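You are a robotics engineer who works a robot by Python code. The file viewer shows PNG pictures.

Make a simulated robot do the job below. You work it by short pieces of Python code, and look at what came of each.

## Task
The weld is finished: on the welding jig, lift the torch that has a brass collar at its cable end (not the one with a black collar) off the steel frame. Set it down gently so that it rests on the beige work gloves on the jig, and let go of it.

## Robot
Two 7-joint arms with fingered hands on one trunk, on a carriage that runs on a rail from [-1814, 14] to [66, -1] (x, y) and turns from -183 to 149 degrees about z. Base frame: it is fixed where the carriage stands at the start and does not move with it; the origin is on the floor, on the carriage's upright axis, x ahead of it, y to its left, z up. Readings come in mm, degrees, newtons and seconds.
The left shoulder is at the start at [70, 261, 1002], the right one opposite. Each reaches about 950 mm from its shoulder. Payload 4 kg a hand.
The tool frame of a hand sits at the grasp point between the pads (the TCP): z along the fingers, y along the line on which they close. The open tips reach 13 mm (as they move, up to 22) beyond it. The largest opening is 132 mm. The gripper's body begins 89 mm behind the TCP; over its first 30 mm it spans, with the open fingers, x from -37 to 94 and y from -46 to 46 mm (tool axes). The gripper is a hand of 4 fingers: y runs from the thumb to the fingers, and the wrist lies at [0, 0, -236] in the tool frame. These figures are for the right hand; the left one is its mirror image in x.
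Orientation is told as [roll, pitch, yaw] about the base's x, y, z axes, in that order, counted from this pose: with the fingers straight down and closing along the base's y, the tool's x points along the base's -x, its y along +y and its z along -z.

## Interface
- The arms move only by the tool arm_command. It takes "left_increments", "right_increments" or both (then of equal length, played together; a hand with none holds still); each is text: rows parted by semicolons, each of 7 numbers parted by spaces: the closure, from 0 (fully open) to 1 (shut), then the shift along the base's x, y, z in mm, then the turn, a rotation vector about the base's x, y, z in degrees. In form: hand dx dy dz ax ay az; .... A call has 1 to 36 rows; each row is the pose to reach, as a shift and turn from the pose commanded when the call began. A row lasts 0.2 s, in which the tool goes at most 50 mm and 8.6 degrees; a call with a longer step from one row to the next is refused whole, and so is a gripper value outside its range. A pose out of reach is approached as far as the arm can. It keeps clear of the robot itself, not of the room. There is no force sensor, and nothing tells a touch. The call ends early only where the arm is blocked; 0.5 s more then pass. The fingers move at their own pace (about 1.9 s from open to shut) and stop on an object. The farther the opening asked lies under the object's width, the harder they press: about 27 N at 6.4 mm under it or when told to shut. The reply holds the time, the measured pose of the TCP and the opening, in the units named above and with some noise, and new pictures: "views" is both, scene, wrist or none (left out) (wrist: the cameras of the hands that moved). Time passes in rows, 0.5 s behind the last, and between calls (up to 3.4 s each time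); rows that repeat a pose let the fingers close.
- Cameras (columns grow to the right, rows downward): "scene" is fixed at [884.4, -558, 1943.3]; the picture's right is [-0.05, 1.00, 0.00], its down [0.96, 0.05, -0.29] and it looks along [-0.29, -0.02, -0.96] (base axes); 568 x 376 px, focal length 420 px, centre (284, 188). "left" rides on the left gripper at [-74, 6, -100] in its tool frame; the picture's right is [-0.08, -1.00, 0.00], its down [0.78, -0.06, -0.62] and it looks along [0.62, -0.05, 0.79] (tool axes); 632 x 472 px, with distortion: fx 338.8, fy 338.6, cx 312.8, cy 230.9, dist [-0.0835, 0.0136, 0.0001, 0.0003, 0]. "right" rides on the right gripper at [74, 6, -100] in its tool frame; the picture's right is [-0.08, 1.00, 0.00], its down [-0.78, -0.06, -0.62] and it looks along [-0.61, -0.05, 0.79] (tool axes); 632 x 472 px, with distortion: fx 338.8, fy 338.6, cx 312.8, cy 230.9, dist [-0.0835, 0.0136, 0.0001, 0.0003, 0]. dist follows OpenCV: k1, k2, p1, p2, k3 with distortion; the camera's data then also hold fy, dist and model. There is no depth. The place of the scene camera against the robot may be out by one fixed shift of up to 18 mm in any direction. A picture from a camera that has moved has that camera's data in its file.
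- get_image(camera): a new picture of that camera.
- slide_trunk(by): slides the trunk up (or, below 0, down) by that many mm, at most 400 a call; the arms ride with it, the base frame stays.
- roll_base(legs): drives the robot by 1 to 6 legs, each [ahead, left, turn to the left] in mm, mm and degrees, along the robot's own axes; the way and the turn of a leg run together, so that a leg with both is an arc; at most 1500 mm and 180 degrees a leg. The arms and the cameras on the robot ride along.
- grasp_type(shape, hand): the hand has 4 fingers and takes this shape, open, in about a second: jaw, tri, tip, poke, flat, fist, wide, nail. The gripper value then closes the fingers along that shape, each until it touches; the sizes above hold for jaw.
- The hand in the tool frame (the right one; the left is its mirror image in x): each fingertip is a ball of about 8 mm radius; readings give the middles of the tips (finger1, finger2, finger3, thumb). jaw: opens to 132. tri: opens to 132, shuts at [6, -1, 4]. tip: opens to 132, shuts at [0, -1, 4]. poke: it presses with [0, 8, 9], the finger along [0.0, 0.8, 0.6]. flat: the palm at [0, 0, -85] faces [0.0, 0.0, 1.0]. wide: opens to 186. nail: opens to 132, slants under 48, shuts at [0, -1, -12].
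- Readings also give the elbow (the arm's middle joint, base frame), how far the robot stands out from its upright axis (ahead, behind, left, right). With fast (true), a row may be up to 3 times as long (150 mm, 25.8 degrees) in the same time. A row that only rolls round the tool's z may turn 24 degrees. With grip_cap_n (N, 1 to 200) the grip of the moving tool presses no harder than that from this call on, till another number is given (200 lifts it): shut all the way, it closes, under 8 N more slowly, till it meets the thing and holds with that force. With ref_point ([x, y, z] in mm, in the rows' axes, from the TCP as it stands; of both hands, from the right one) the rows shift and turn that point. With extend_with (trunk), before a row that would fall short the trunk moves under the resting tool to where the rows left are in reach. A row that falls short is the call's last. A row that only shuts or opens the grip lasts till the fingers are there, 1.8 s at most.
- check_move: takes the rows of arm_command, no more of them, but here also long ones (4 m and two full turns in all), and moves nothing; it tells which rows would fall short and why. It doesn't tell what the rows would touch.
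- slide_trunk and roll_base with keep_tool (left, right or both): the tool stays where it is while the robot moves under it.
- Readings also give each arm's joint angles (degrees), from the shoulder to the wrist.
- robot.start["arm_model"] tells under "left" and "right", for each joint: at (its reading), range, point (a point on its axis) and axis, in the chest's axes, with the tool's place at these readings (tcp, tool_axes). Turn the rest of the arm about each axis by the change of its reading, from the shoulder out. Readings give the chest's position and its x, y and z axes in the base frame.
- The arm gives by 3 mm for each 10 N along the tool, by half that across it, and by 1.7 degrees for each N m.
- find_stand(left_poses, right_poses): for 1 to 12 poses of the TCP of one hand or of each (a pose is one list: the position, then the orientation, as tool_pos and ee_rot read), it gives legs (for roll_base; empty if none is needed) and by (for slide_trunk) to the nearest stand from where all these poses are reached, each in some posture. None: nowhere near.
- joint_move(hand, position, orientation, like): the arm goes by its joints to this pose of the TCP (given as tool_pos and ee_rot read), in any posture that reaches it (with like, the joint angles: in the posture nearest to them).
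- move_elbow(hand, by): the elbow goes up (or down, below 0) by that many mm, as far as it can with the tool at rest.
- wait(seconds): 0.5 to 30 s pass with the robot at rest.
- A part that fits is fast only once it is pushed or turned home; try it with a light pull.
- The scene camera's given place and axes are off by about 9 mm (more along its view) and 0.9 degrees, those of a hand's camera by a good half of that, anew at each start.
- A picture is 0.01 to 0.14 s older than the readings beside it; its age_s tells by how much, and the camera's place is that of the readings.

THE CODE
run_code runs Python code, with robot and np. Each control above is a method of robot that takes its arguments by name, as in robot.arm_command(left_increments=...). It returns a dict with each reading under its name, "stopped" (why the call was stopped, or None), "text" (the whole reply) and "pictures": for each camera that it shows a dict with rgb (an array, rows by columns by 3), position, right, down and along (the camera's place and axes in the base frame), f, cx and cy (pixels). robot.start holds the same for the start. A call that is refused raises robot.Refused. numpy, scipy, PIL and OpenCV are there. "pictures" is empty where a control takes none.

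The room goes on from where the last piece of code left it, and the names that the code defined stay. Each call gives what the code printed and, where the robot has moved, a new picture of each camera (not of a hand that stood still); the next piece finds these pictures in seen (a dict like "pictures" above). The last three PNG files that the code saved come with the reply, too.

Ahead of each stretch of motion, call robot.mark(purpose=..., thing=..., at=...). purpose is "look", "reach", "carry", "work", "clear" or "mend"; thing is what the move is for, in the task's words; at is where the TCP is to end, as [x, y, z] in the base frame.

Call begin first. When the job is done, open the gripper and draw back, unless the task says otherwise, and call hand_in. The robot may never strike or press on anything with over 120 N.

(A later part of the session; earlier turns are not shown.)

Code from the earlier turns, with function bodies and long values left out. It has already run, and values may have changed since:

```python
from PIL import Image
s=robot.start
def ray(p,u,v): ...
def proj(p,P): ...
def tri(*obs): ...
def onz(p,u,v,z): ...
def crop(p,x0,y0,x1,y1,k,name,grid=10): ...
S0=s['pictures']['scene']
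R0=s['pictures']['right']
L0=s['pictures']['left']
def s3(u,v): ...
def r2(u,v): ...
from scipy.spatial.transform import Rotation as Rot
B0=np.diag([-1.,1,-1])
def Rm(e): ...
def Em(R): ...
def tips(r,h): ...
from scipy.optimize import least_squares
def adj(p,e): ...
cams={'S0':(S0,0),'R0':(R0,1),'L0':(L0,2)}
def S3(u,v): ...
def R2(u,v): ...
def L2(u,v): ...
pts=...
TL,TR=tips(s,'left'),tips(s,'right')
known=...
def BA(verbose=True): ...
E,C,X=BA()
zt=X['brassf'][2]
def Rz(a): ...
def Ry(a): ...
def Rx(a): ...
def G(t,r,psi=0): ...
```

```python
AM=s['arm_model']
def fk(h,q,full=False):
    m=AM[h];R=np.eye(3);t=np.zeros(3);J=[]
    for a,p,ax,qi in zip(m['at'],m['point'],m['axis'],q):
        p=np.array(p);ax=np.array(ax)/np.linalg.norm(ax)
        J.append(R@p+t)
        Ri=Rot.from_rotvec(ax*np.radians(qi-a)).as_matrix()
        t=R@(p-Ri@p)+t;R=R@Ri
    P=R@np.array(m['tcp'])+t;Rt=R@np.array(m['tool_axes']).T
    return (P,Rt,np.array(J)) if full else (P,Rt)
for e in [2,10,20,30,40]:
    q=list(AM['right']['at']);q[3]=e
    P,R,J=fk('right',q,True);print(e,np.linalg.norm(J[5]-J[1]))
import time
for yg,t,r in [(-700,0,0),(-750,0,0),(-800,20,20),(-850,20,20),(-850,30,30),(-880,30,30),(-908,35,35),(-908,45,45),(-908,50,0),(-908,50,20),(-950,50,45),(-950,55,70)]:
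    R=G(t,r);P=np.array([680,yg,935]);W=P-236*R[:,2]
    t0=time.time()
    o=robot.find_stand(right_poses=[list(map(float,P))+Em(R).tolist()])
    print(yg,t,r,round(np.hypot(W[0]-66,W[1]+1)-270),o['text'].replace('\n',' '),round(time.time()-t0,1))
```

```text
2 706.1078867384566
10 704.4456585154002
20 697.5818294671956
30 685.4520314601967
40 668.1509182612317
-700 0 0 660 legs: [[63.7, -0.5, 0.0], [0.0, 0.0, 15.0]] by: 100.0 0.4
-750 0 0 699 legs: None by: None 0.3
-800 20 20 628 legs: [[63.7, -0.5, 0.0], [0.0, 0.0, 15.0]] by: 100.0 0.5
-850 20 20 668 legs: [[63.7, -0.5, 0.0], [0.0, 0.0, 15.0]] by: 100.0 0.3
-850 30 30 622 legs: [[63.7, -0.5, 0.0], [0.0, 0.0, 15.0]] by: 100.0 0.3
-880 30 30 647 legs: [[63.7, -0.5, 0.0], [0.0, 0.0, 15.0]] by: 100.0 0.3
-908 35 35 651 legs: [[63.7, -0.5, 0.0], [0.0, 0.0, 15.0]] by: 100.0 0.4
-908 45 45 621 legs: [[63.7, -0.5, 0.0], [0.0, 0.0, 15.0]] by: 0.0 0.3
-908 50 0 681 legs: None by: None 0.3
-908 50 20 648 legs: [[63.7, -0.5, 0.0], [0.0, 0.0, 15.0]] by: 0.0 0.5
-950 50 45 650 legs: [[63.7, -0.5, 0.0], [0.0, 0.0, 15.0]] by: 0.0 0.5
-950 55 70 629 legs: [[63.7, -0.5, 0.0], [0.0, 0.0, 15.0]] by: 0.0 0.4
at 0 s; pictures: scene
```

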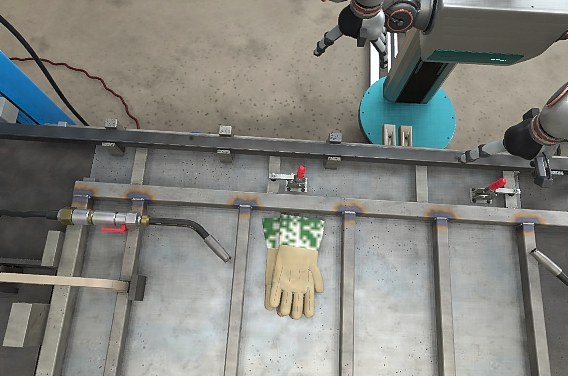

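```python
def row(c,P0,R0_,P,R):
    d=np.array(P)-P0;a=Rot.from_matrix(R@R0_.T).as_rotvec(degrees=True)
    return ' '.join(f'{v:.3f}' for v in [c,*d,*a])
P0=np.array(s['right_tool_pos']);Rr0=Rm(s['right_ee_rot'])
sh=np.array([70,-260,1002.])
# same geometry as after a turn of 18 deg, seen from the present stand
for d in [680,690,696,700,703,706]:
    R=Rz(-18)@G(30,15);u=Rz(-18)@np.array([0.57,-0.82,0]);u/=np.linalg.norm(u)
    W=sh+u*d+[0,0,0];P=W+236*R[:,2]
    o=robot.check_move(right_increments=row(0,P0,Rr0,P,R))
    print(d,P.round(),o['text'])
```

```text
680 [  280. -1040.   805.] every row is in reach
right fingertips at the last pose, as now bent (base frame): [[204.0, -1040.0, 792.0], [213.0, -1021.0, 781.0], [222.0, -1003.0, 770.0], [350.0, -1066.0, 820.0]]
690 [  283. -1049.   805.] every row is in reach
right fingertips at the last pose, as now bent (base frame): [[207.0, -1049.0, 792.0], [216.0, -1031.0, 781.0], [225.0, -1013.0, 770.0], [353.0, -1075.0, 820.0]]
696 [  285. -1055.   805.] every row is in reach
right fingertips at the last pose, as now bent (base frame): [[209.0, -1055.0, 792.0], [218.0, -1037.0, 781.0], [227.0, -1019.0, 770.0], [355.0, -1081.0, 820.0]]
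700 [  286. -1059.   805.] every row is in reach
right fingertips at the last pose, as now bent (base frame): [[210.0, -1059.0, 792.0], [219.0, -1041.0, 781.0], [228.0, -1023.0, 770.0], [356.0, -1085.0, 820.0]]
703 [  287. -1062.   805.] every row is in reach
right fingertips at the last pose, as now bent (base frame): [[211.0, -1062.0, 792.0], [220.0, -1044.0, 781.0], [229.0, -1026.0, 770.0], [357.0, -1088.0, 820.0]]
706 [  288. -1064.   805.] every row is in reach
right fingertips at the last pose, as now bent (base frame): [[212.0, -1064.0, 792.0], [221.0, -1046.0, 781.0], [230.0, -1028.0, 770.0], [358.0, -1090.0, 820.0]]
at 0 s; pictures: scene
```

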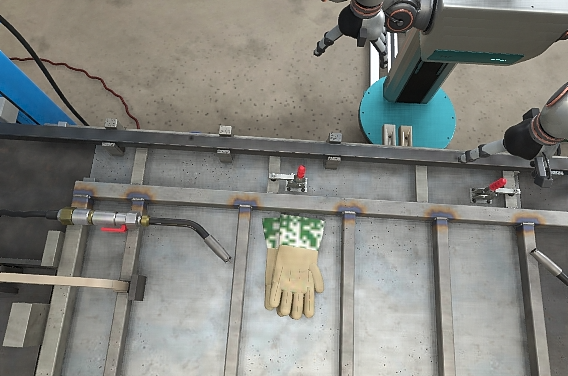

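```python
def intool(p,r,h):
    R=Rm(r[h+'_ee_rot']);P=np.array(r[h+'_tool_pos']);q=dict(p)
    q['position']=R.T@(np.array(p['position'])-P)
    for k in ['right','down','along']: q[k]=R.T@np.array(p[k])
    return q
ct=intool(C['R0'],s,'right');print(ct['position'])
def onx(p,u,v,x):
    o,d=ray(p,u,v);return (o+d*(x-o[0])/d[0]).round(1)
for n,u,v,x in [('thumb j2',107,236,11),('thumb j1',99,301,12),('f j2',553,145,33),('f j1',586,210,34)]:
    print(n,onx(ct,u,v,x),onx(ct,u,v,x+2))
for n,u,v,x in [('thumb j1 disc',62,318,12),('thumb j1 disc',140,290,12),('f j1 disc',540,205,34),('f j1 disc',631,220,34),('thumb shaft',77,430,0),('thumb shaft',197,430,0),('f shaft',487,330,23),('f shaft',625,330,23)]:
    print(n,onx(ct,u,v,x))
# widths of the torch parts in the scene picture
for n,u,v0,v1 in [('collar',66,206.5,224.5),('rear',80,208,224.3),('mid',103,210.3,224.5),('front',120,212,224.7),('block',131,211,225),('nut',145,214.7,226),('trig',110,226.8,230.7)]:
    a,b=onz(C['S0'],u,v0,936),onz(C['S0'],u,v1,936);print(n,a,b,round(np.linalg.norm(a-b)*0.97,1))
```

```text
[  74.77420212    6.03952131 -101.00777073]
thumb j2 [ 11.  -68.8 -15.5] [ 13.  -66.5 -18.2]
thumb j1 [ 12.  -55.7 -45.1] [ 14.  -53.8 -46.9]
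f j2 [ 33.   68.5 -16.8] [ 35.   65.6 -20.9]
f j1 [ 34.   57.2 -48.2] [ 36.   54.7 -50.8]
thumb j1 disc [ 12.  -63.5 -50.4]
thumb j1 disc [ 12.  -45.4 -41.8]
f j1 disc [ 34.   49.  -45.5]
f j1 disc [ 34.   63.8 -52.2]
thumb shaft [  0.  -53.7 -73. ]
thumb shaft [  0.  -25.3 -72.6]
f shaft [ 23.   32.3 -66.5]
f shaft [ 23.   56.2 -68.8]
collar [  656.8 -1072.    936. ] [  701.3 -1063.2   936. ] 44.0
rear [  658.7 -1037.4   936. ] [  699.  -1029.8   936. ] 39.8
mid [ 661.5 -980.7  936. ] [ 696.6 -974.7  936. ] 34.5
front [ 663.5 -938.9  936. ] [ 694.9 -933.8  936. ] 30.9
block [ 659.6 -912.6  936. ] [ 694.3 -907.3  936. ] 34.0
nut [ 667.  -877.2  936. ] [ 694.9 -873.2  936. ] 27.3
trig [ 701.3 -956.9  936. ] [ 710.8 -955.3  936. ] 9.3
at 0 s; pictures: none, as the robot has not moved
```

```python
W_={'ax':680.,'az':936.,'top':916.,'plate':876.,'b1':(-923,-895),'b0':(-1071,-1035),'long':(586,626),'trig':(27,-978,-925)}
def finger_pts(xf,ytip,sg):
    base=np.array([xf,sg*41,-80.]);L=91.2
    dy=ytip-41;tip=np.array([xf,sg*ytip,-80+np.sqrt(L*L-dy*dy)])
    f=np.linspace(0,1,16)[:,None]
    return tip*(1-f)+base*f, 8.5+3*f[:,0]
def sdbox(P,lo,hi):
    c=(np.array(lo)+hi)/2;h=(np.array(hi)-lo)/2;q=np.abs(P-c)-h
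    return np.linalg.norm(np.maximum(q,0),axis=-1)+np.minimum(q.max(-1),0)
def rad(y): return np.select([y<-1052,y<-1012,y<-950,y<-922,y<-895],[21,19.5,17,15.5,18],12)
def d_handle(P): return np.hypot(P[...,0]-W_['ax'],P[...,2]-W_['az'])-rad(P[...,1])
def d_env(P):
    w=W_
    return np.minimum.reduce([sdbox(P,[600,w['b1'][0],800],[1100,w['b1'][1],w['top']]),sdbox(P,[600,w['b0'][0],800],[1100,w['b0'][1],w['top']]),sdbox(P,[w['long'][0],-1071,800],[w['long'][1],0,w['top']]),P[...,2]-w['plate']])
def d_trig(P):
    w=W_;a=w['ax'];z=w['az'];t=w['trig']
    return np.minimum(sdbox(P,[a+t[0]-4,t[1],z-5],[a+t[0]+4,t[2],z+5]),sdbox(P,[a+10,t[2]-5,z-6],[a+t[0]+3,t[2]+8,z+6]))
def evalg(P,R,op=56,verbose=False):
    env=[];tr=[];con=[];ys=[]
    for xf,sg in [(23,1),(0,1),(-23,1),(0,-1)]:
        e=1e9;t=1e9
        for yt in np.arange(op/2+8,7,-.5):
            p,r=finger_pts(xf,yt,sg);Q=p@R.T+P
            e=min(e,(d_env(Q)-r).min());t=min(t,(d_trig(Q)-r).min())
            dh=d_handle(Q)-r
            if dh.min()<0: break
        i=dh.argmin();q=Q[i]
        env.append(e);tr.append(t);ys.append(yt)
        con.append((round(q[1]),round(np.degrees(np.arctan2(q[2]-W_['az'],abs(q[0]-W_['ax'])))),round(Q[0][2]-8-W_['az'])))
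    body=np.array([[x,y,z] for x,y in [(-40,46),(-40,-46),(40,46),(40,-46),(94,25),(94,-20)] for z in (-89,-119)])@R.T+P
    Wr=P-236*R[:,2]
    return dict(reach=round(np.hypot(Wr[0]-66,Wr[1]+1)-270.2),env=np.round(env).tolist(),trig=round(min(tr),1),body=round(d_env(body).min()),con=con,ys=ys)
def G2(t,r,yaw): return Ry(-r)@Rx(-t)@Rz(yaw)@B0
for yaw in (90,-90):
  for yg,t,r,dep in [(-950,36,30,-6),(-955,38,30,-6),(-955,33,38,-6),(-955,30,45,-6),(-950,28,45,-6),(-960,35,40,-6),(-965,36,40,-6),(-955,33,38,-10),(-905,30,18,-8),(-905,37,8,-8)]:
    R=G2(t,r,yaw);P=np.array([680,yg,936.])+dep*R[:,2]
    print(yaw,yg,t,r,dep,evalg(P,R))
```

```text
90 -950 36 30 -6 {'reach': 688, 'env': [12.0, 11.0, -9.0, 33.0], 'trig': np.float64(-3.7), 'body': 43, 'con': [(-971, -5, -10), (-952, -37, -23), (-919, -23, -33), (-952, 23, 2)], 'ys': [np.float64(23.0), np.float64(25.0), np.float64(22.0), np.float64(25.0)]}
90 -955 38 30 -6 {'reach': 687, 'env': [12.0, 11.0, -6.0, 37.0], 'trig': np.float64(-3.6), 'body': 41, 'con': [(-975, -3, -9), (-957, -37, -23), (-931, -47, -32), (-957, 23, 2)], 'ys': [np.float64(22.5), np.float64(25.0), np.float64(20.5), np.float64(25.0)]}
90 -955 33 38 -6 {'reach': 686, 'env': [9.0, 8.0, -7.0, 39.0], 'trig': np.float64(-0.5), 'body': 37, 'con': [(-976, -16, -15), (-957, -45, -26), (-931, -50, -33), (-957, 31, 5)], 'ys': [np.float64(23.5), np.float64(25.0), np.float64(21.0), np.float64(25.0)]}
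90 -955 30 45 -6 {'reach': 684, 'env': [6.0, 5.0, -9.0, 40.0], 'trig': np.float64(2.3), 'body': 32, 'con': [(-977, -26, -19), (-957, -52, -28), (-931, -54, -33), (-957, 38, 7)], 'ys': [np.float64(24.0), np.float64(25.0), np.float64(21.0), np.float64(25.0)]}
90 -950 28 45 -6 {'reach': 685, 'env': [6.0, 5.0, -11.0, 37.0], 'trig': np.float64(2.2), 'body': 34, 'con': [(-972, -27, -20), (-952, -53, -28), (-926, -52, -33), (-952, 37, 7)], 'ys': [np.float64(24.0), np.float64(25.0), np.float64(21.5), np.float64(25.0)]}
90 -960 35 40 -6 {'reach': 683, 'env': [9.0, 7.0, -6.0, 43.0], 'trig': np.float64(0.4), 'body': 32, 'con': [(-981, -16, -15), (-962, -47, -26), (-936, -54, -33), (-962, 33, 6)], 'ys': [np.float64(23.0), np.float64(25.0), np.float64(21.0), np.float64(25.0)]}
90 -965 36 40 -6 {'reach': 686, 'env': [9.0, 7.0, -3.0, 47.0], 'trig': np.float64(0.4), 'body': 31, 'con': [(-986, -15, -15), (-967, -47, -26), (-941, -55, -33), (-967, 33, 6)], 'ys': [np.float64(23.0), np.float64(25.0), np.float64(20.5), np.float64(25.0)]}
90 -955 33 38 -10 {'reach': 684, 'env': [10.0, 8.0, -7.0, 39.0], 'trig': np.float64(2.6), 'body': 40, 'con': [(-974, -6, -11), (-955, -38, -23), (-932, -55, -31), (-955, 38, 8)], 'ys': [np.float64(21.5), np.float64(25.0), np.float64(21.5), np.float64(25.0)]}
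90 -905 30 18 -8 {'reach': 685, 'env': [9.0, -2.0, -0.0, 18.0], 'trig': np.float64(2.3), 'body': 67, 'con': [(-925, 8, -5), (-906, -22, -18), (-882, -37, -25), (-906, 14, -2)], 'ys': [np.float64(21.5), np.float64(26.0), np.float64(18.0), np.float64(26.0)]}
90 -905 37 8 -8 {'reach': 688, 'env': [18.0, 4.0, -2.0, 14.0], 'trig': np.float64(2.0), 'body': 66, 'con': [(-924, 26, 2), (-906, -11, -13), (-880, -20, -24), (-906, 5, -6)], 'ys': [np.float64(20.0), np.float64(26.0), np.float64(17.0), np.float64(26.0)]}
-90 -950 36 30 -6 {'reach': 688, 'env': [11.0, 33.0, 54.0, 11.0], 'trig': np.float64(-11.7), 'body': 39, 'con': [(-919, 37, -11), (-952, 23, 2), (-971, 55, 13), (-952, -37, -23)], 'ys': [np.float64(22.0), np.float64(25.0), np.float64(23.0), np.float64(25.0)]}
-90 -955 38 30 -6 {'reach': 687, 'env': [14.0, 37.0, 58.0, 11.0], 'trig': np.float64(-12.3), 'body': 37, 'con': [(-931, 13, -12), (-957, 23, 2), (-975, 57, 13), (-957, -37, -23)], 'ys': [np.float64(20.5), np.float64(25.0), np.float64(22.5), np.float64(25.0)]}
-90 -955 33 38 -6 {'reach': 686, 'env': [17.0, 39.0, 59.0, 8.0], 'trig': np.float64(-11.9), 'body': 37, 'con': [(-931, 26, -7), (-957, 31, 5), (-976, 60, 14), (-957, -45, -26)], 'ys': [np.float64(21.0), np.float64(25.0), np.float64(23.5), np.float64(25.0)]}
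-90 -955 30 45 -6 {'reach': 684, 'env': [20.0, 40.0, 60.0, 5.0], 'trig': np.float64(-8.6), 'body': 32, 'con': [(-931, 36, -3), (-957, 38, 7), (-977, 64, 15), (-957, -52, -28)], 'ys': [np.float64(21.0), np.float64(25.0), np.float64(24.0), np.float64(25.0)]}
-90 -950 28 45 -6 {'reach': 685, 'env': [18.0, 37.0, 56.0, 5.0], 'trig': np.float64(-7.9), 'body': 34, 'con': [(-926, 38, -2), (-952, 37, 7), (-972, 63, 14), (-952, -53, -28)], 'ys': [np.float64(21.5), np.float64(25.0), np.float64(24.0), np.float64(25.0)]}
-90 -960 35 40 -6 {'reach': 683, 'env': [21.0, 43.0, 61.0, 7.0], 'trig': np.float64(-11.7), 'body': 32, 'con': [(-936, 26, -6), (-962, 33, 6), (-981, 64, 15), (-962, -47, -26)], 'ys': [np.float64(21.0), np.float64(25.0), np.float64(23.0), np.float64(25.0)]}
-90 -965 36 40 -6 {'reach': 686, 'env': [24.0, 47.0, 57.0, 7.0], 'trig': np.float64(-12.0), 'body': 31, 'con': [(-941, 25, -7), (-967, 33, 6), (-986, 65, 15), (-967, -47, -26)], 'ys': [np.float64(20.5), np.float64(25.0), np.float64(23.0), np.float64(25.0)]}
-90 -955 33 38 -10 {'reach': 684, 'env': [18.0, 39.0, 59.0, 8.0], 'trig': np.float64(-9.5), 'body': 38, 'con': [(-932, 21, -4), (-955, 38, 8), (-974, 70, 16), (-955, -38, -23)], 'ys': [np.float64(21.5), np.float64(25.0), np.float64(21.5), np.float64(25.0)]}
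-90 -905 30 18 -8 {'reach': 685, 'env': [9.0, 18.0, 28.0, -2.0], 'trig': np.float64(2.2), 'body': 54, 'con': [(-882, -1, -14), (-906, 14, -2), (-925, 44, 9), (-906, -22, -18)], 'ys': [np.float64(18.0), np.float64(26.0), np.float64(21.5), np.float64(26.0)]}
-90 -905 37 8 -8 {'reach': 688, 'env': [2.0, 14.0, 27.0, 4.0], 'trig': np.float64(1.3), 'body': 49, 'con': [(-880, -4, -19), (-906, 5, -6), (-924, 42, 8), (-906, -11, -13)], 'ys': [np.float64(17.0), np.float64(26.0), np.float64(20.0), np.float64(26.0)]}
at 0 s; pictures: none, as the robot has not moved
```

```python
for yg,t,r,dep in [(-980,43,30,-6),(-985,45,28,-6),(-975,40,33,-6),(-975,38,38,-6),(-990,48,25,-6),(-970,36,38,-6)]:
    R=G2(t,r,90);P=np.array([680,yg,936.])+dep*R[:,2]
    e=evalg(P,R);e.pop('ys');print(yg,t,r,dep,e)
robot.mark(purpose="reach",thing="torch with the brass collar",at=[678,-976,940])
r1=robot.roll_base(legs=[[64.5,-0.5,0],[0,0,17]])
print(r1['text'])
r2_=robot.slide_trunk(by=100)
print(r2_['text'])
```

```text
-980 43 30 -6 {'reach': 699, 'env': [12.0, 11.0, 8.0, 52.0], 'trig': np.float64(-1.6), 'body': 34, 'con': [(-999, 2, -7), (-983, -36, -23), (-953, -41, -34), (-983, 24, 2)]}
-985 45 28 -6 {'reach': 702, 'env': [13.0, 11.0, 9.0, 47.0], 'trig': np.float64(1.5), 'body': 33, 'con': [(-1003, 6, -5), (-988, -34, -22), (-958, -41, -34), (-988, 22, 1)]}
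-975 40 33 -6 {'reach': 696, 'env': [11.0, 10.0, 5.0, 53.0], 'trig': np.float64(-2.3), 'body': 34, 'con': [(-995, -4, -10), (-977, -40, -24), (-952, -51, -34), (-977, 26, 3)]}
-975 38 38 -6 {'reach': 693, 'env': [9.0, 8.0, 4.0, 54.0], 'trig': np.float64(-0.3), 'body': 31, 'con': [(-995, -11, -13), (-977, -45, -26), (-952, -55, -35), (-977, 31, 5)]}
-990 48 25 -6 {'reach': 706, 'env': [15.0, 12.0, 9.0, 42.0], 'trig': np.float64(4.0), 'body': 31, 'con': [(-1007, 12, -3), (-993, -31, -21), (-964, -41, -34), (-993, 19, 0)]}
-970 36 38 -6 {'reach': 693, 'env': [9.0, 8.0, 2.0, 50.0], 'trig': np.float64(-0.4), 'body': 34, 'con': [(-991, -13, -14), (-972, -45, -26), (-946, -53, -33), (-972, 31, 5)]}
time_s: 2.6
left_tool_pos: [616.9, 71.1, 1127.1]
left_ee_rot: [-0.2, -0.2, 17.0]
left_gripper_width: 131.6
left_shape: jaw
left_fingertips: [[-23.5, 74.1, 4.3], [0.0, 73.9, 4.8], [23.2, 73.5, 5.1], [0.2, -76.8, 4.1]]
left_joint angles: [127.4, -17.3, -105.8, 18.4, -52.3, 115.2, -50.7]
left_elbow: [364.8, 216.5, 1207.4]
right_tool_pos: [477.8, -302.7, 1125.6]
right_ee_rot: [-0.1, 0.0, 17.1]
right_gripper_width: 131.9
right_shape: jaw
right_fingertips: [[23.4, 74.2, 5.7], [0.0, 74.3, 4.8], [-23.1, 74.4, 4.5], [0.2, -74.7, 4.2]]
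right_joint angles: [13.9, 124.8, 18.8, 102.0, -46.5, 111.0, 112.0]
right_elbow: [272.5, -526.6, 1227.7]
trunk travel left (down, up): [-479.0, 461.0]
robot x, y, heading: [63.7, 1.5, 16.9]
stands out: [651.0, 2028.0, 740.0, 643.0]
chest position: [63.0, -1.0, 1002.2]
chest axes: [[0.9566, 0.2915, 0.0002], [-0.2915, 0.9566, 0.0001], [-0.0002, -0.0002, 1.0]]
time_s: 4.3
left_tool_pos: [618.1, 69.7, 1226.5]
left_ee_rot: [-0.2, -0.1, 17.0]
left_gripper_width: 131.6
left_shape: jaw
left_fingertips: [[-23.5, 74.1, 4.3], [0.0, 73.9, 4.8], [23.2, 73.5, 5.1], [0.2, -76.8, 4.1]]
left_joint angles: [127.2, -17.3, -105.3, 18.4, -52.8, 115.2, -50.6]
left_elbow: [365.2, 222.8, 1305.7]
right_tool_pos: [479.3, -300.4, 1224.2]
right_ee_rot: [-0.1, 0.0, 17.1]
right_gripper_width: 131.9
right_shape: jaw
right_fingertips: [[23.4, 74.2, 5.7], [0.0, 74.3, 4.8], [-23.1, 74.4, 4.5], [0.2, -74.7, 4.2]]
right_joint angles: [13.9, 124.7, 18.8, 102.1, -46.6, 110.9, 112.1]
right_elbow: [269.3, -525.2, 1325.6]
trunk travel left (down, up): [-579.0, 361.0]
robot x, y, heading: [63.8, 1.5, 17.0]
stands out: [651.0, 2028.0, 740.0, 643.0]
chest position: [63.9, -0.4, 1102.7]
chest axes: [[0.9565, 0.2916, -0.0003], [-0.2916, 0.9565, 0.0002], [0.0004, -0.0001, 1.0]]
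at 4 s; pictures: scene, right, left
```

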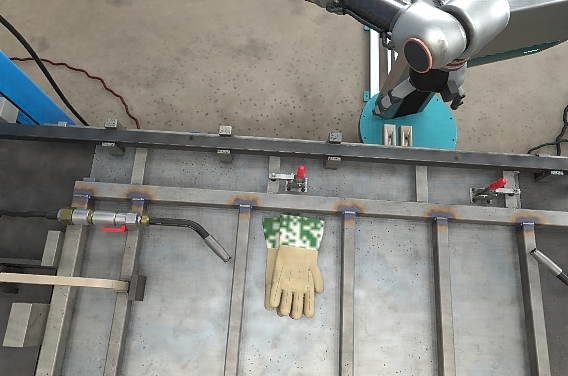

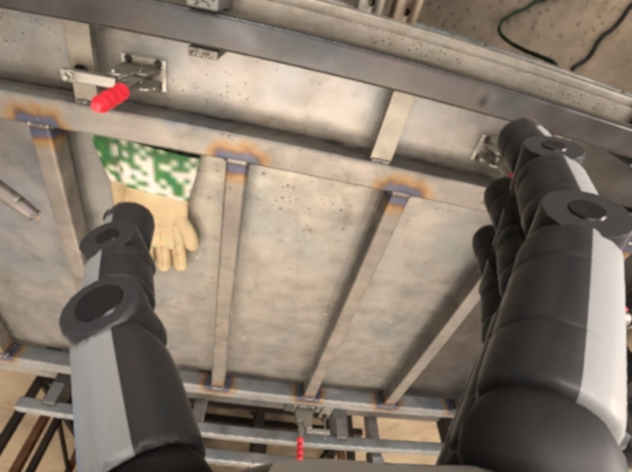

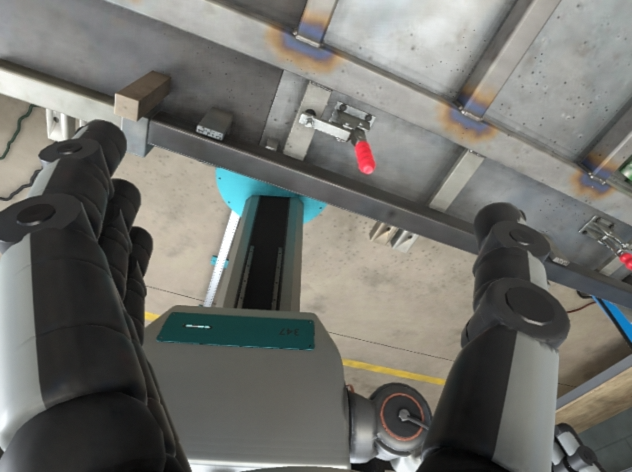

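```python
from scipy.spatial.transform import Slerp
from scipy.interpolate import CubicSpline
from scipy.spatial.transform import RotationSpline
R1=seen['right'];L1=seen['left'];S1=seen['scene']
cur={'P':np.array([478.8,-301.2,1225.0]),'R':Rm([-0.1,0,17.1]),'c':0.}
def path(wps,v=40,w=6.5,nmin=3,n=None):
    # wps: list of (P,R,c); smooth path from the commanded pose
    Ps=np.array([cur['P']]+[np.array(x[0],float) for x in wps]);Rs=Rot.from_matrix([cur['R']]+[x[1] for x in wps]);cs=[cur['c']]+[x[2] for x in wps]
    seg=[max(np.linalg.norm(Ps[i+1]-Ps[i])/v,np.degrees((Rs[i+1]*Rs[i].inv()).magnitude())/w,1e-3) for i in range(len(wps))]
    T=np.r_[0,np.cumsum(seg)]
    from scipy.interpolate import PchipInterpolator
    fP=PchipInterpolator(T,Ps) if len(wps)>1 else (lambda t:Ps[0]+(Ps[1]-Ps[0])*t/T[-1])
    fR=Slerp(T,Rs)
    if n is None: n=max(nmin,int(np.ceil(T[-1]))+2)
    sp=np.minimum(np.minimum(np.arange(1,n+1),np.arange(n,0,-1))/2.5,1);ts=np.cumsum(sp)/sp.sum()*T[-1]
    ts=np.minimum(ts,T[-1])
    return [(np.array(fP(t)),fR(t).as_matrix(),float(np.interp(t,T,cs))) for t in ts]
def rows(pl): return '; '.join(row(c,cur['P'],cur['R'],P,R) for P,R,c in pl)
def chk(pl): 
    o=robot.check_move(right_increments=rows(pl));print(len(pl),o['text']);return o
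def go(pl,views='both',**k):
    global last
    o=robot.arm_command(right_increments=rows(pl),views=views,**k);last=o
    if o['stopped'] is None: cur['P'],cur['R'],cur['c']=pl[-1]
    print('stopped',o['stopped'])
    for kx in ['time_s','right_tool_pos','right_ee_rot','right_gripper_width','right_fingertips','right_joint angles','right_elbow','chest position']: print(kx,o[kx])
    print('cmd',pl[-1][0].round(1),Em(pl[-1][1]).round(1))
    return o
Rg=G2(42,30,90);Pg=np.array([680,-980,936.])-6*Rg[:,2]
PA=[615,-700,1110];RA=G2(22,18,75)
PB=Pg+[-25,60,85]
plA=path([(PA,RA,0.1)])
chk(plA)
chk(path([(PA,RA,0.1),(PB,Rg,0.5),(Pg,Rg,0.55)]))
```

```text
13 every row is in reach
right fingertips at the last pose, as now bent (base frame): [[541.0, -705.0, 1084.0], [550.0, -684.0, 1078.0], [558.0, -664.0, 1072.0], [682.0, -720.0, 1137.0]]
22 every row is in reach
right fingertips at the last pose, as now bent (base frame): [[607.0, -997.0, 914.0], [615.0, -980.0, 901.0], [622.0, -962.0, 887.0], [743.0, -979.0, 976.0]]
at 4 s; pictures: scene
```

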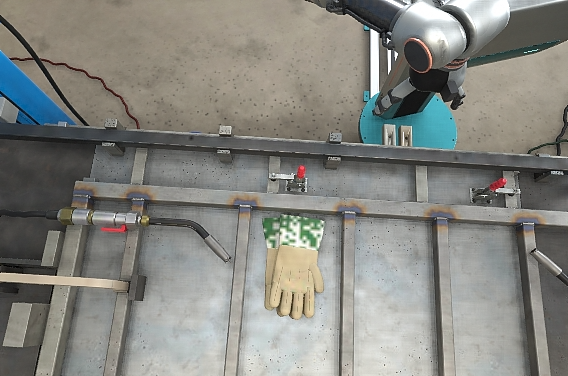

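```python
oA=go(plA)
R2_=oA['pictures']['right'];S2=oA['pictures']['scene']
Image.fromarray(R2_['rgb']).resize((632*2,472*2),Image.LANCZOS).save('a.png')
```

```text
stopped None
time_s 7.4
right_tool_pos [615.5, -701.8, 1110.0]
right_ee_rot [-23.8, 15.5, 68.2]
right_gripper_width 118.7
right_fingertips [[22.6, 67.5, 5.6], [0.2, 66.7, 5.8], [-23.1, 68.2, 6.0], [-0.1, -67.7, 4.4]]
right_joint angles [39.9, 117.8, -32.4, 75.1, -90.0, 83.6, 5.0]
right_elbow [224.8, -575.2, 1239.8]
chest position [63.4, -0.3, 1102.8]
cmd [ 615. -700. 1110.] [-23.9  15.3  68.2]
at 7 s; pictures: scene, right, a.png
```

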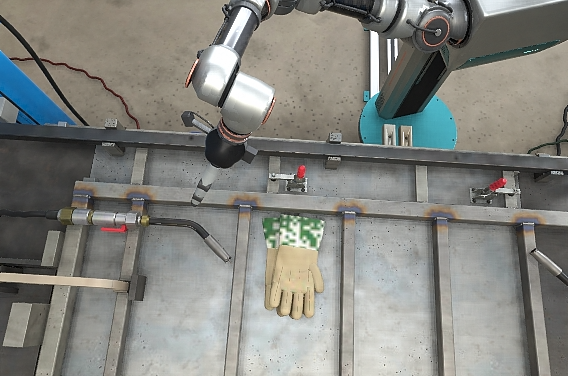

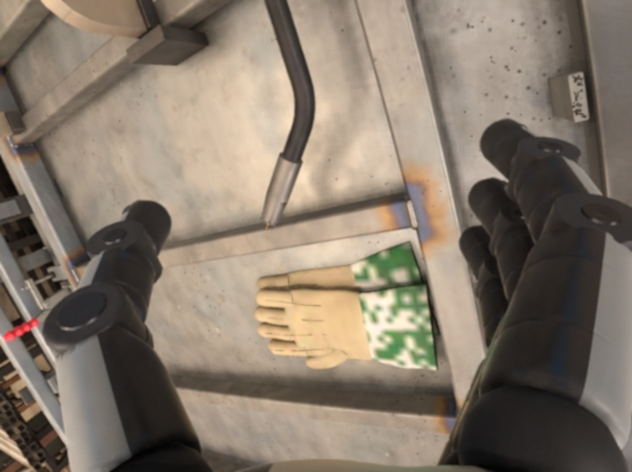

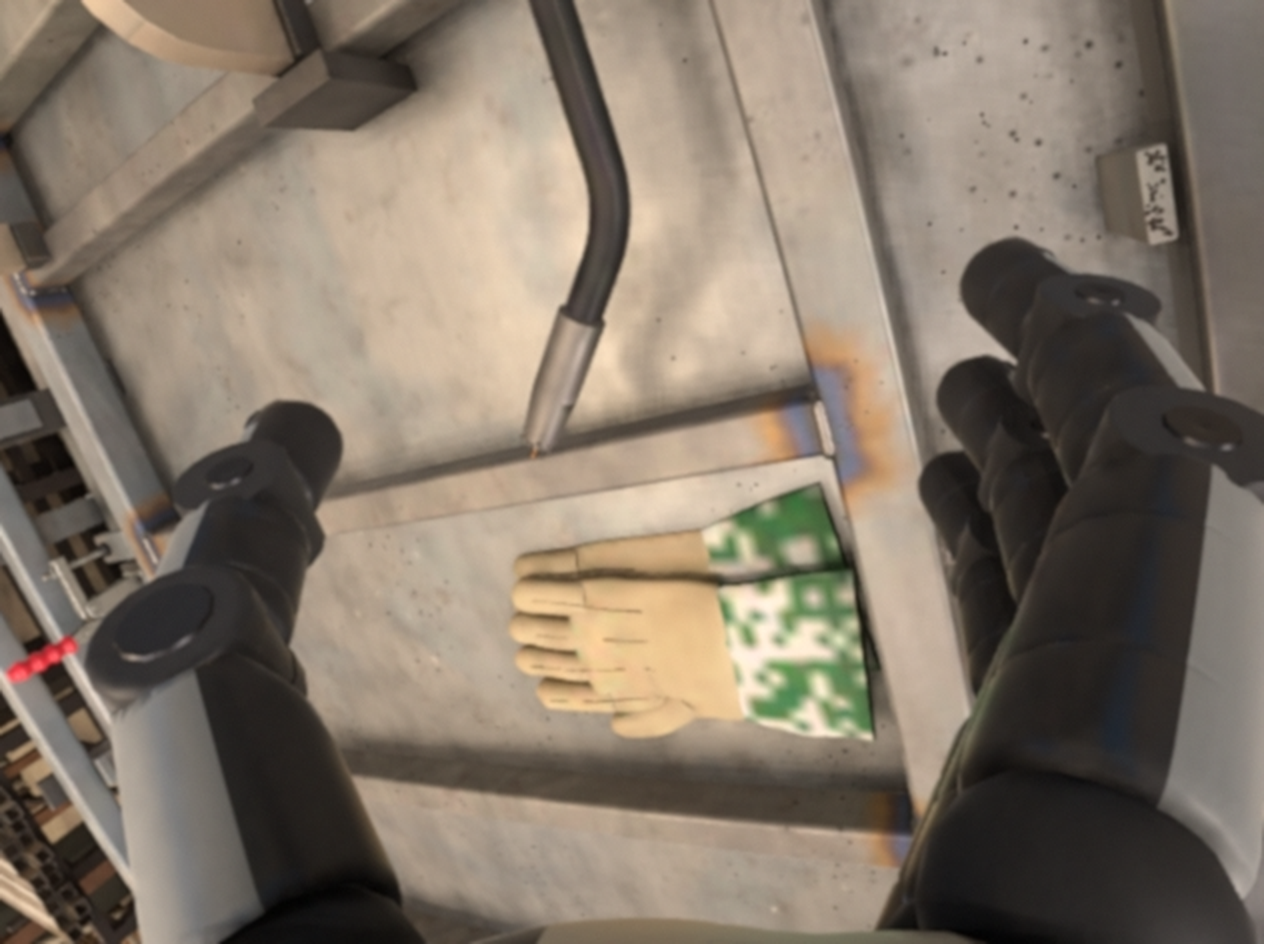

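```python
plB=path([(PB,Rg,0.42)])
oB=go(plB)
R3=oB['pictures']['right'];S3_=oB['pictures']['scene']
Image.fromarray(R3['rgb']).resize((632*2,472*2),Image.LANCZOS).save('a.png')
```

```text
stopped None
time_s 9.5
right_tool_pos [651.5, -915.3, 1027.4]
right_ee_rot [-37.5, 35.3, 66.1]
right_gripper_width 80.5
right_fingertips [[23.0, 47.2, 5.0], [0.3, 47.2, 5.0], [-22.8, 46.2, 5.3], [0.3, -49.7, 4.2]]
right_joint angles [41.1, 105.8, -47.0, 48.1, -103.2, 50.4, -15.6]
right_elbow [278.5, -587.6, 1176.9]
chest position [63.5, -0.4, 1102.8]
cmd [ 652.8 -916.  1024.9] [-37.8  35.4  65.8]
at 9 s; pictures: scene, right, a.png
```

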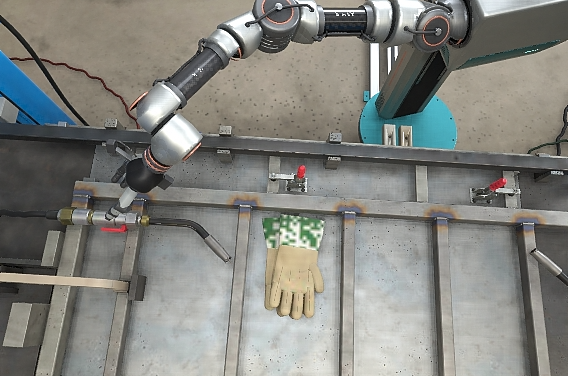

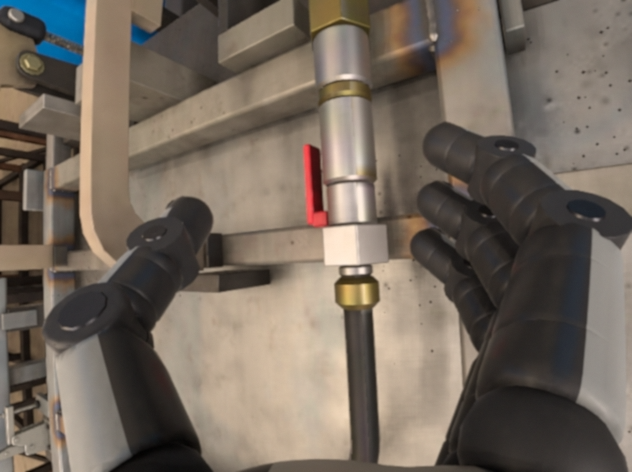

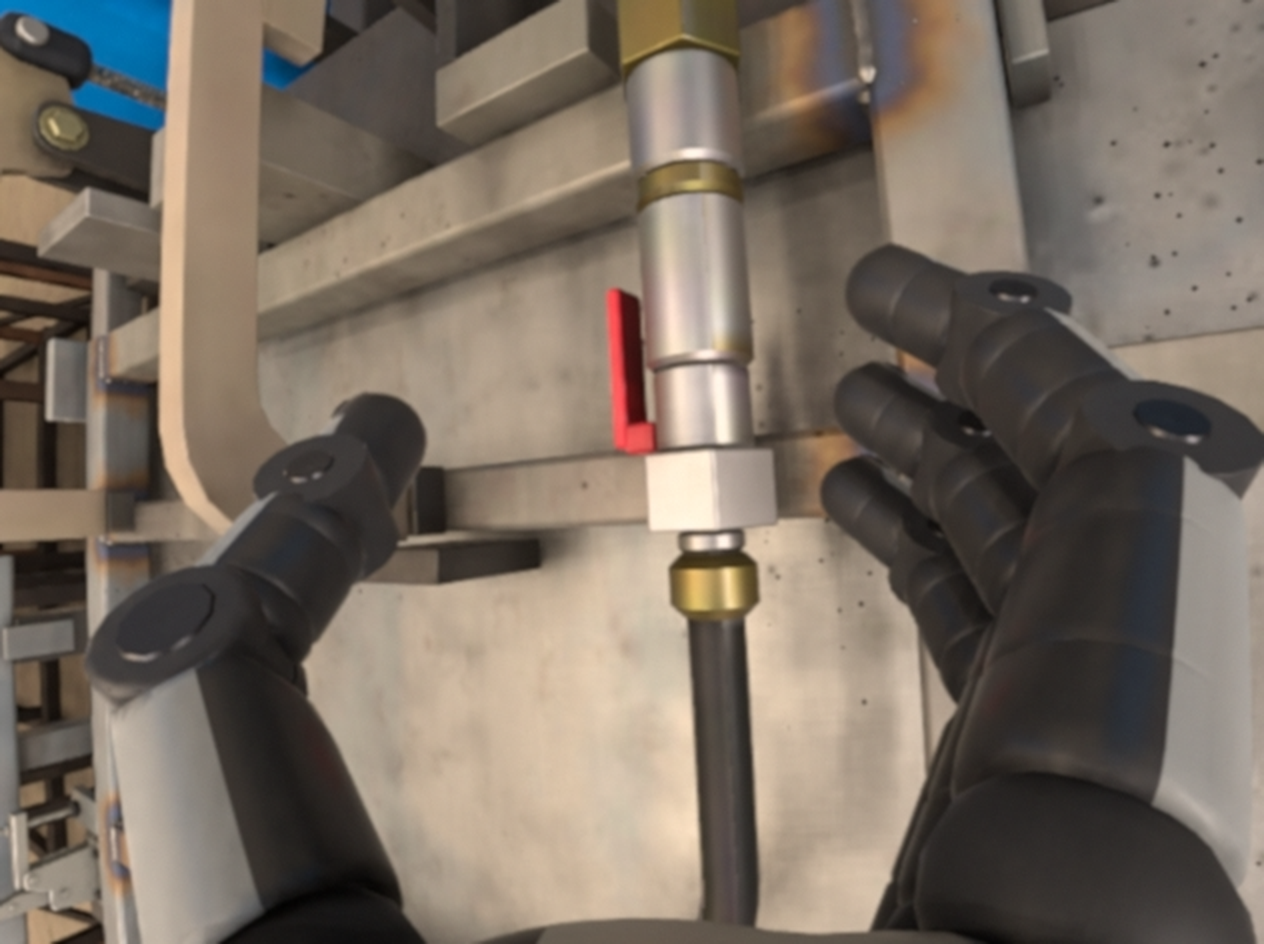

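```python
crop(R3,280,0,470,170,7,'a.png')
crop(R3,280,170,470,340,7,'b.png')
crop(R2_,240,140,470,400,5,'c.png')
```

```text
at 9 s; pictures: a.png, b.png, c.png
```

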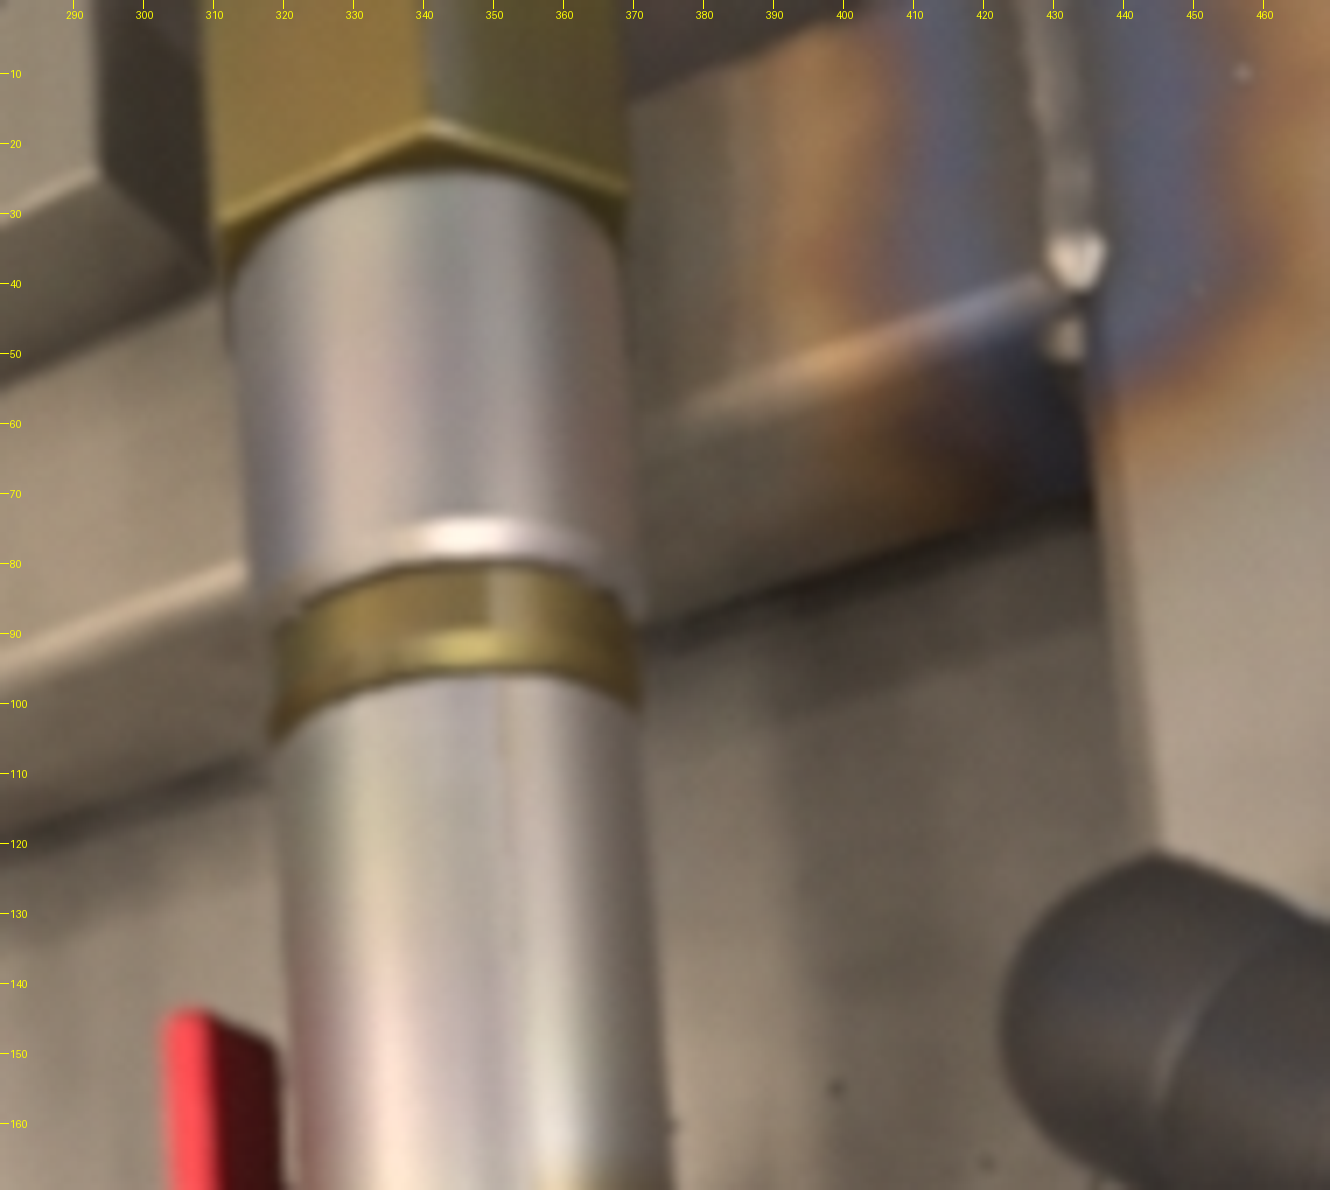

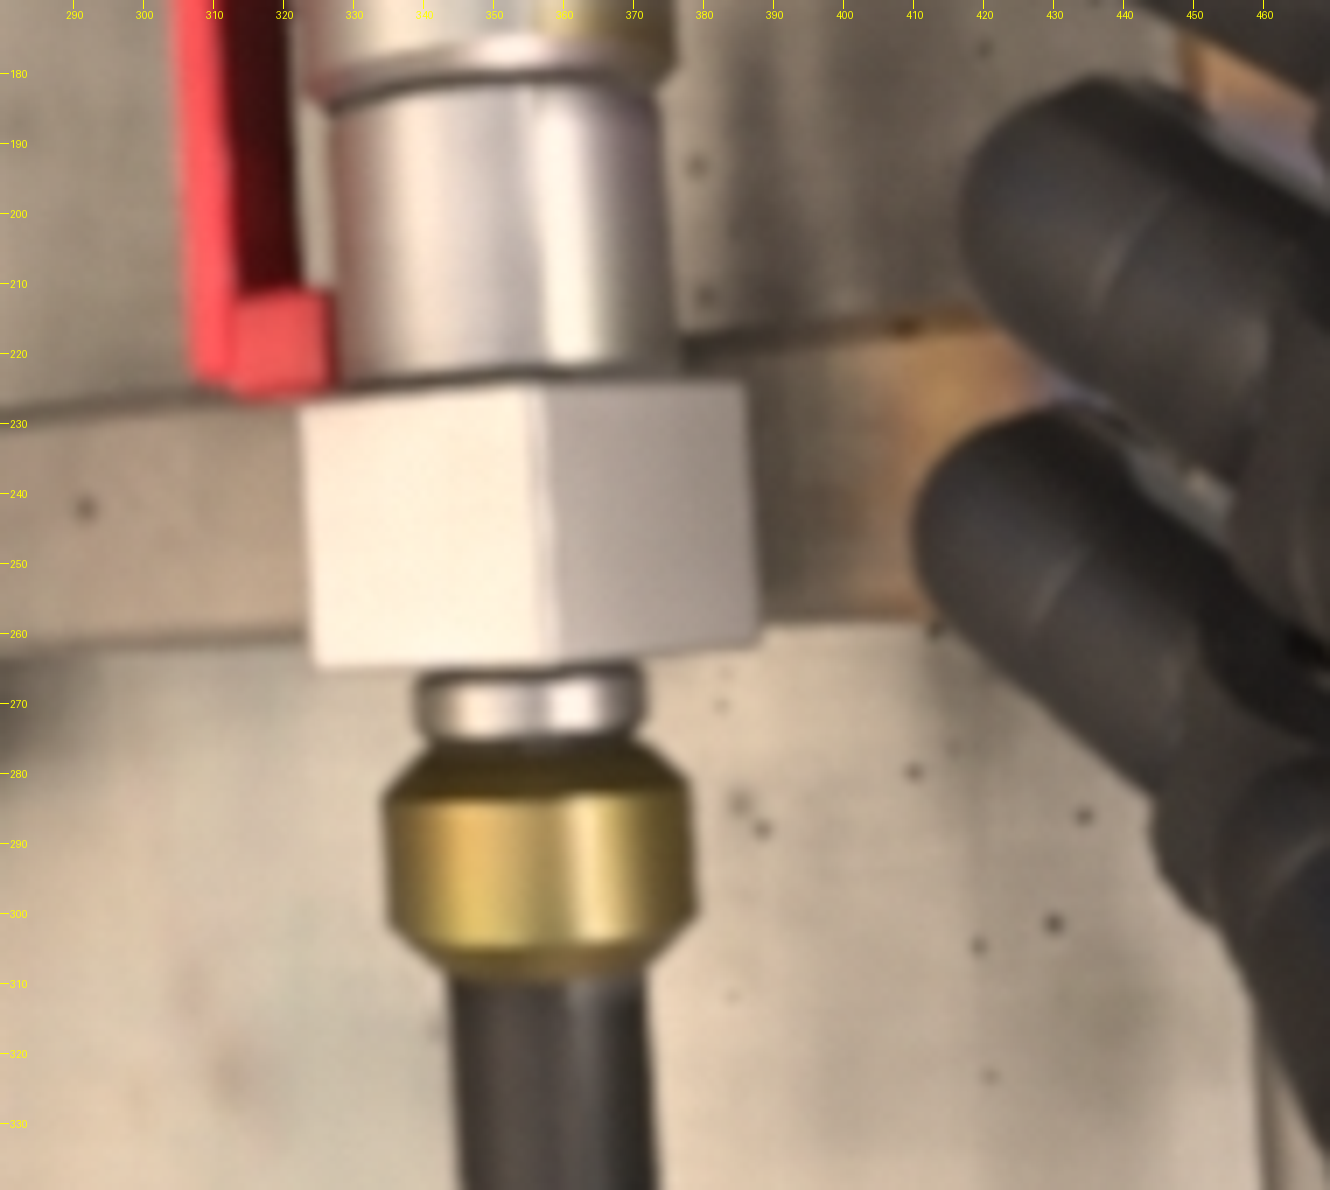

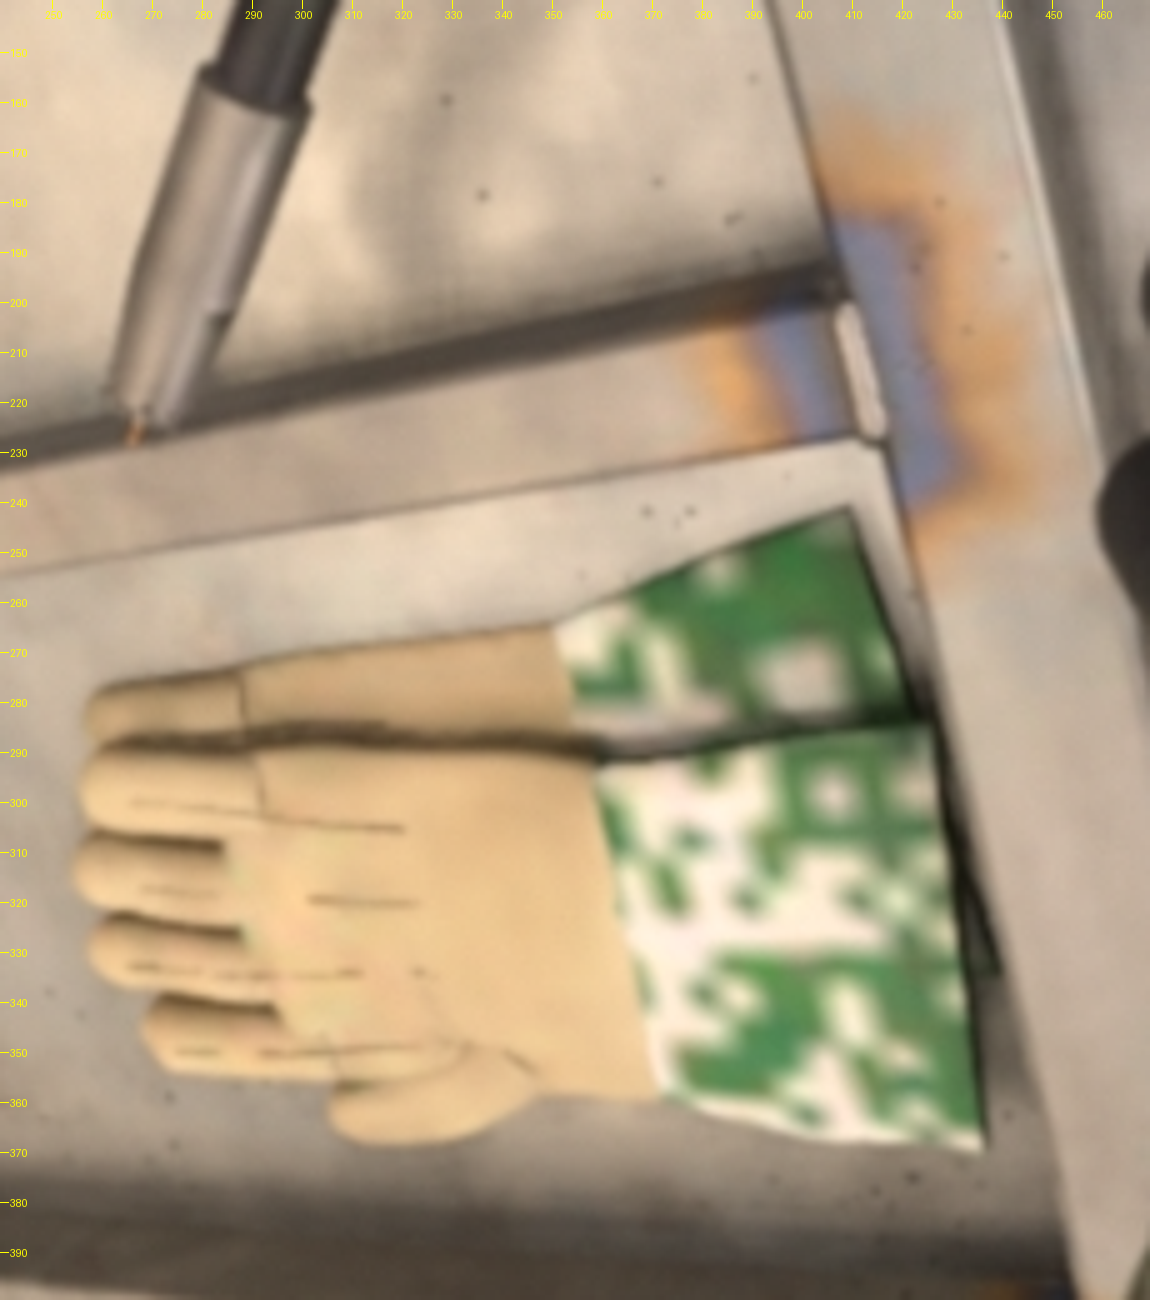

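```python
crop(R1,0,90,270,290,5,'a.png')
crop(R0,160,290,380,400,6,'b.png')
acc=np.mean([robot.get_image(camera='scene')['pictures']['scene']['rgb'].astype(float) for i in range(4)],0).astype(np.uint8)
crop(acc,190,190,370,330,8,'c.png')
```

```text
at 9 s; pictures: a.png, b.png, c.png
```

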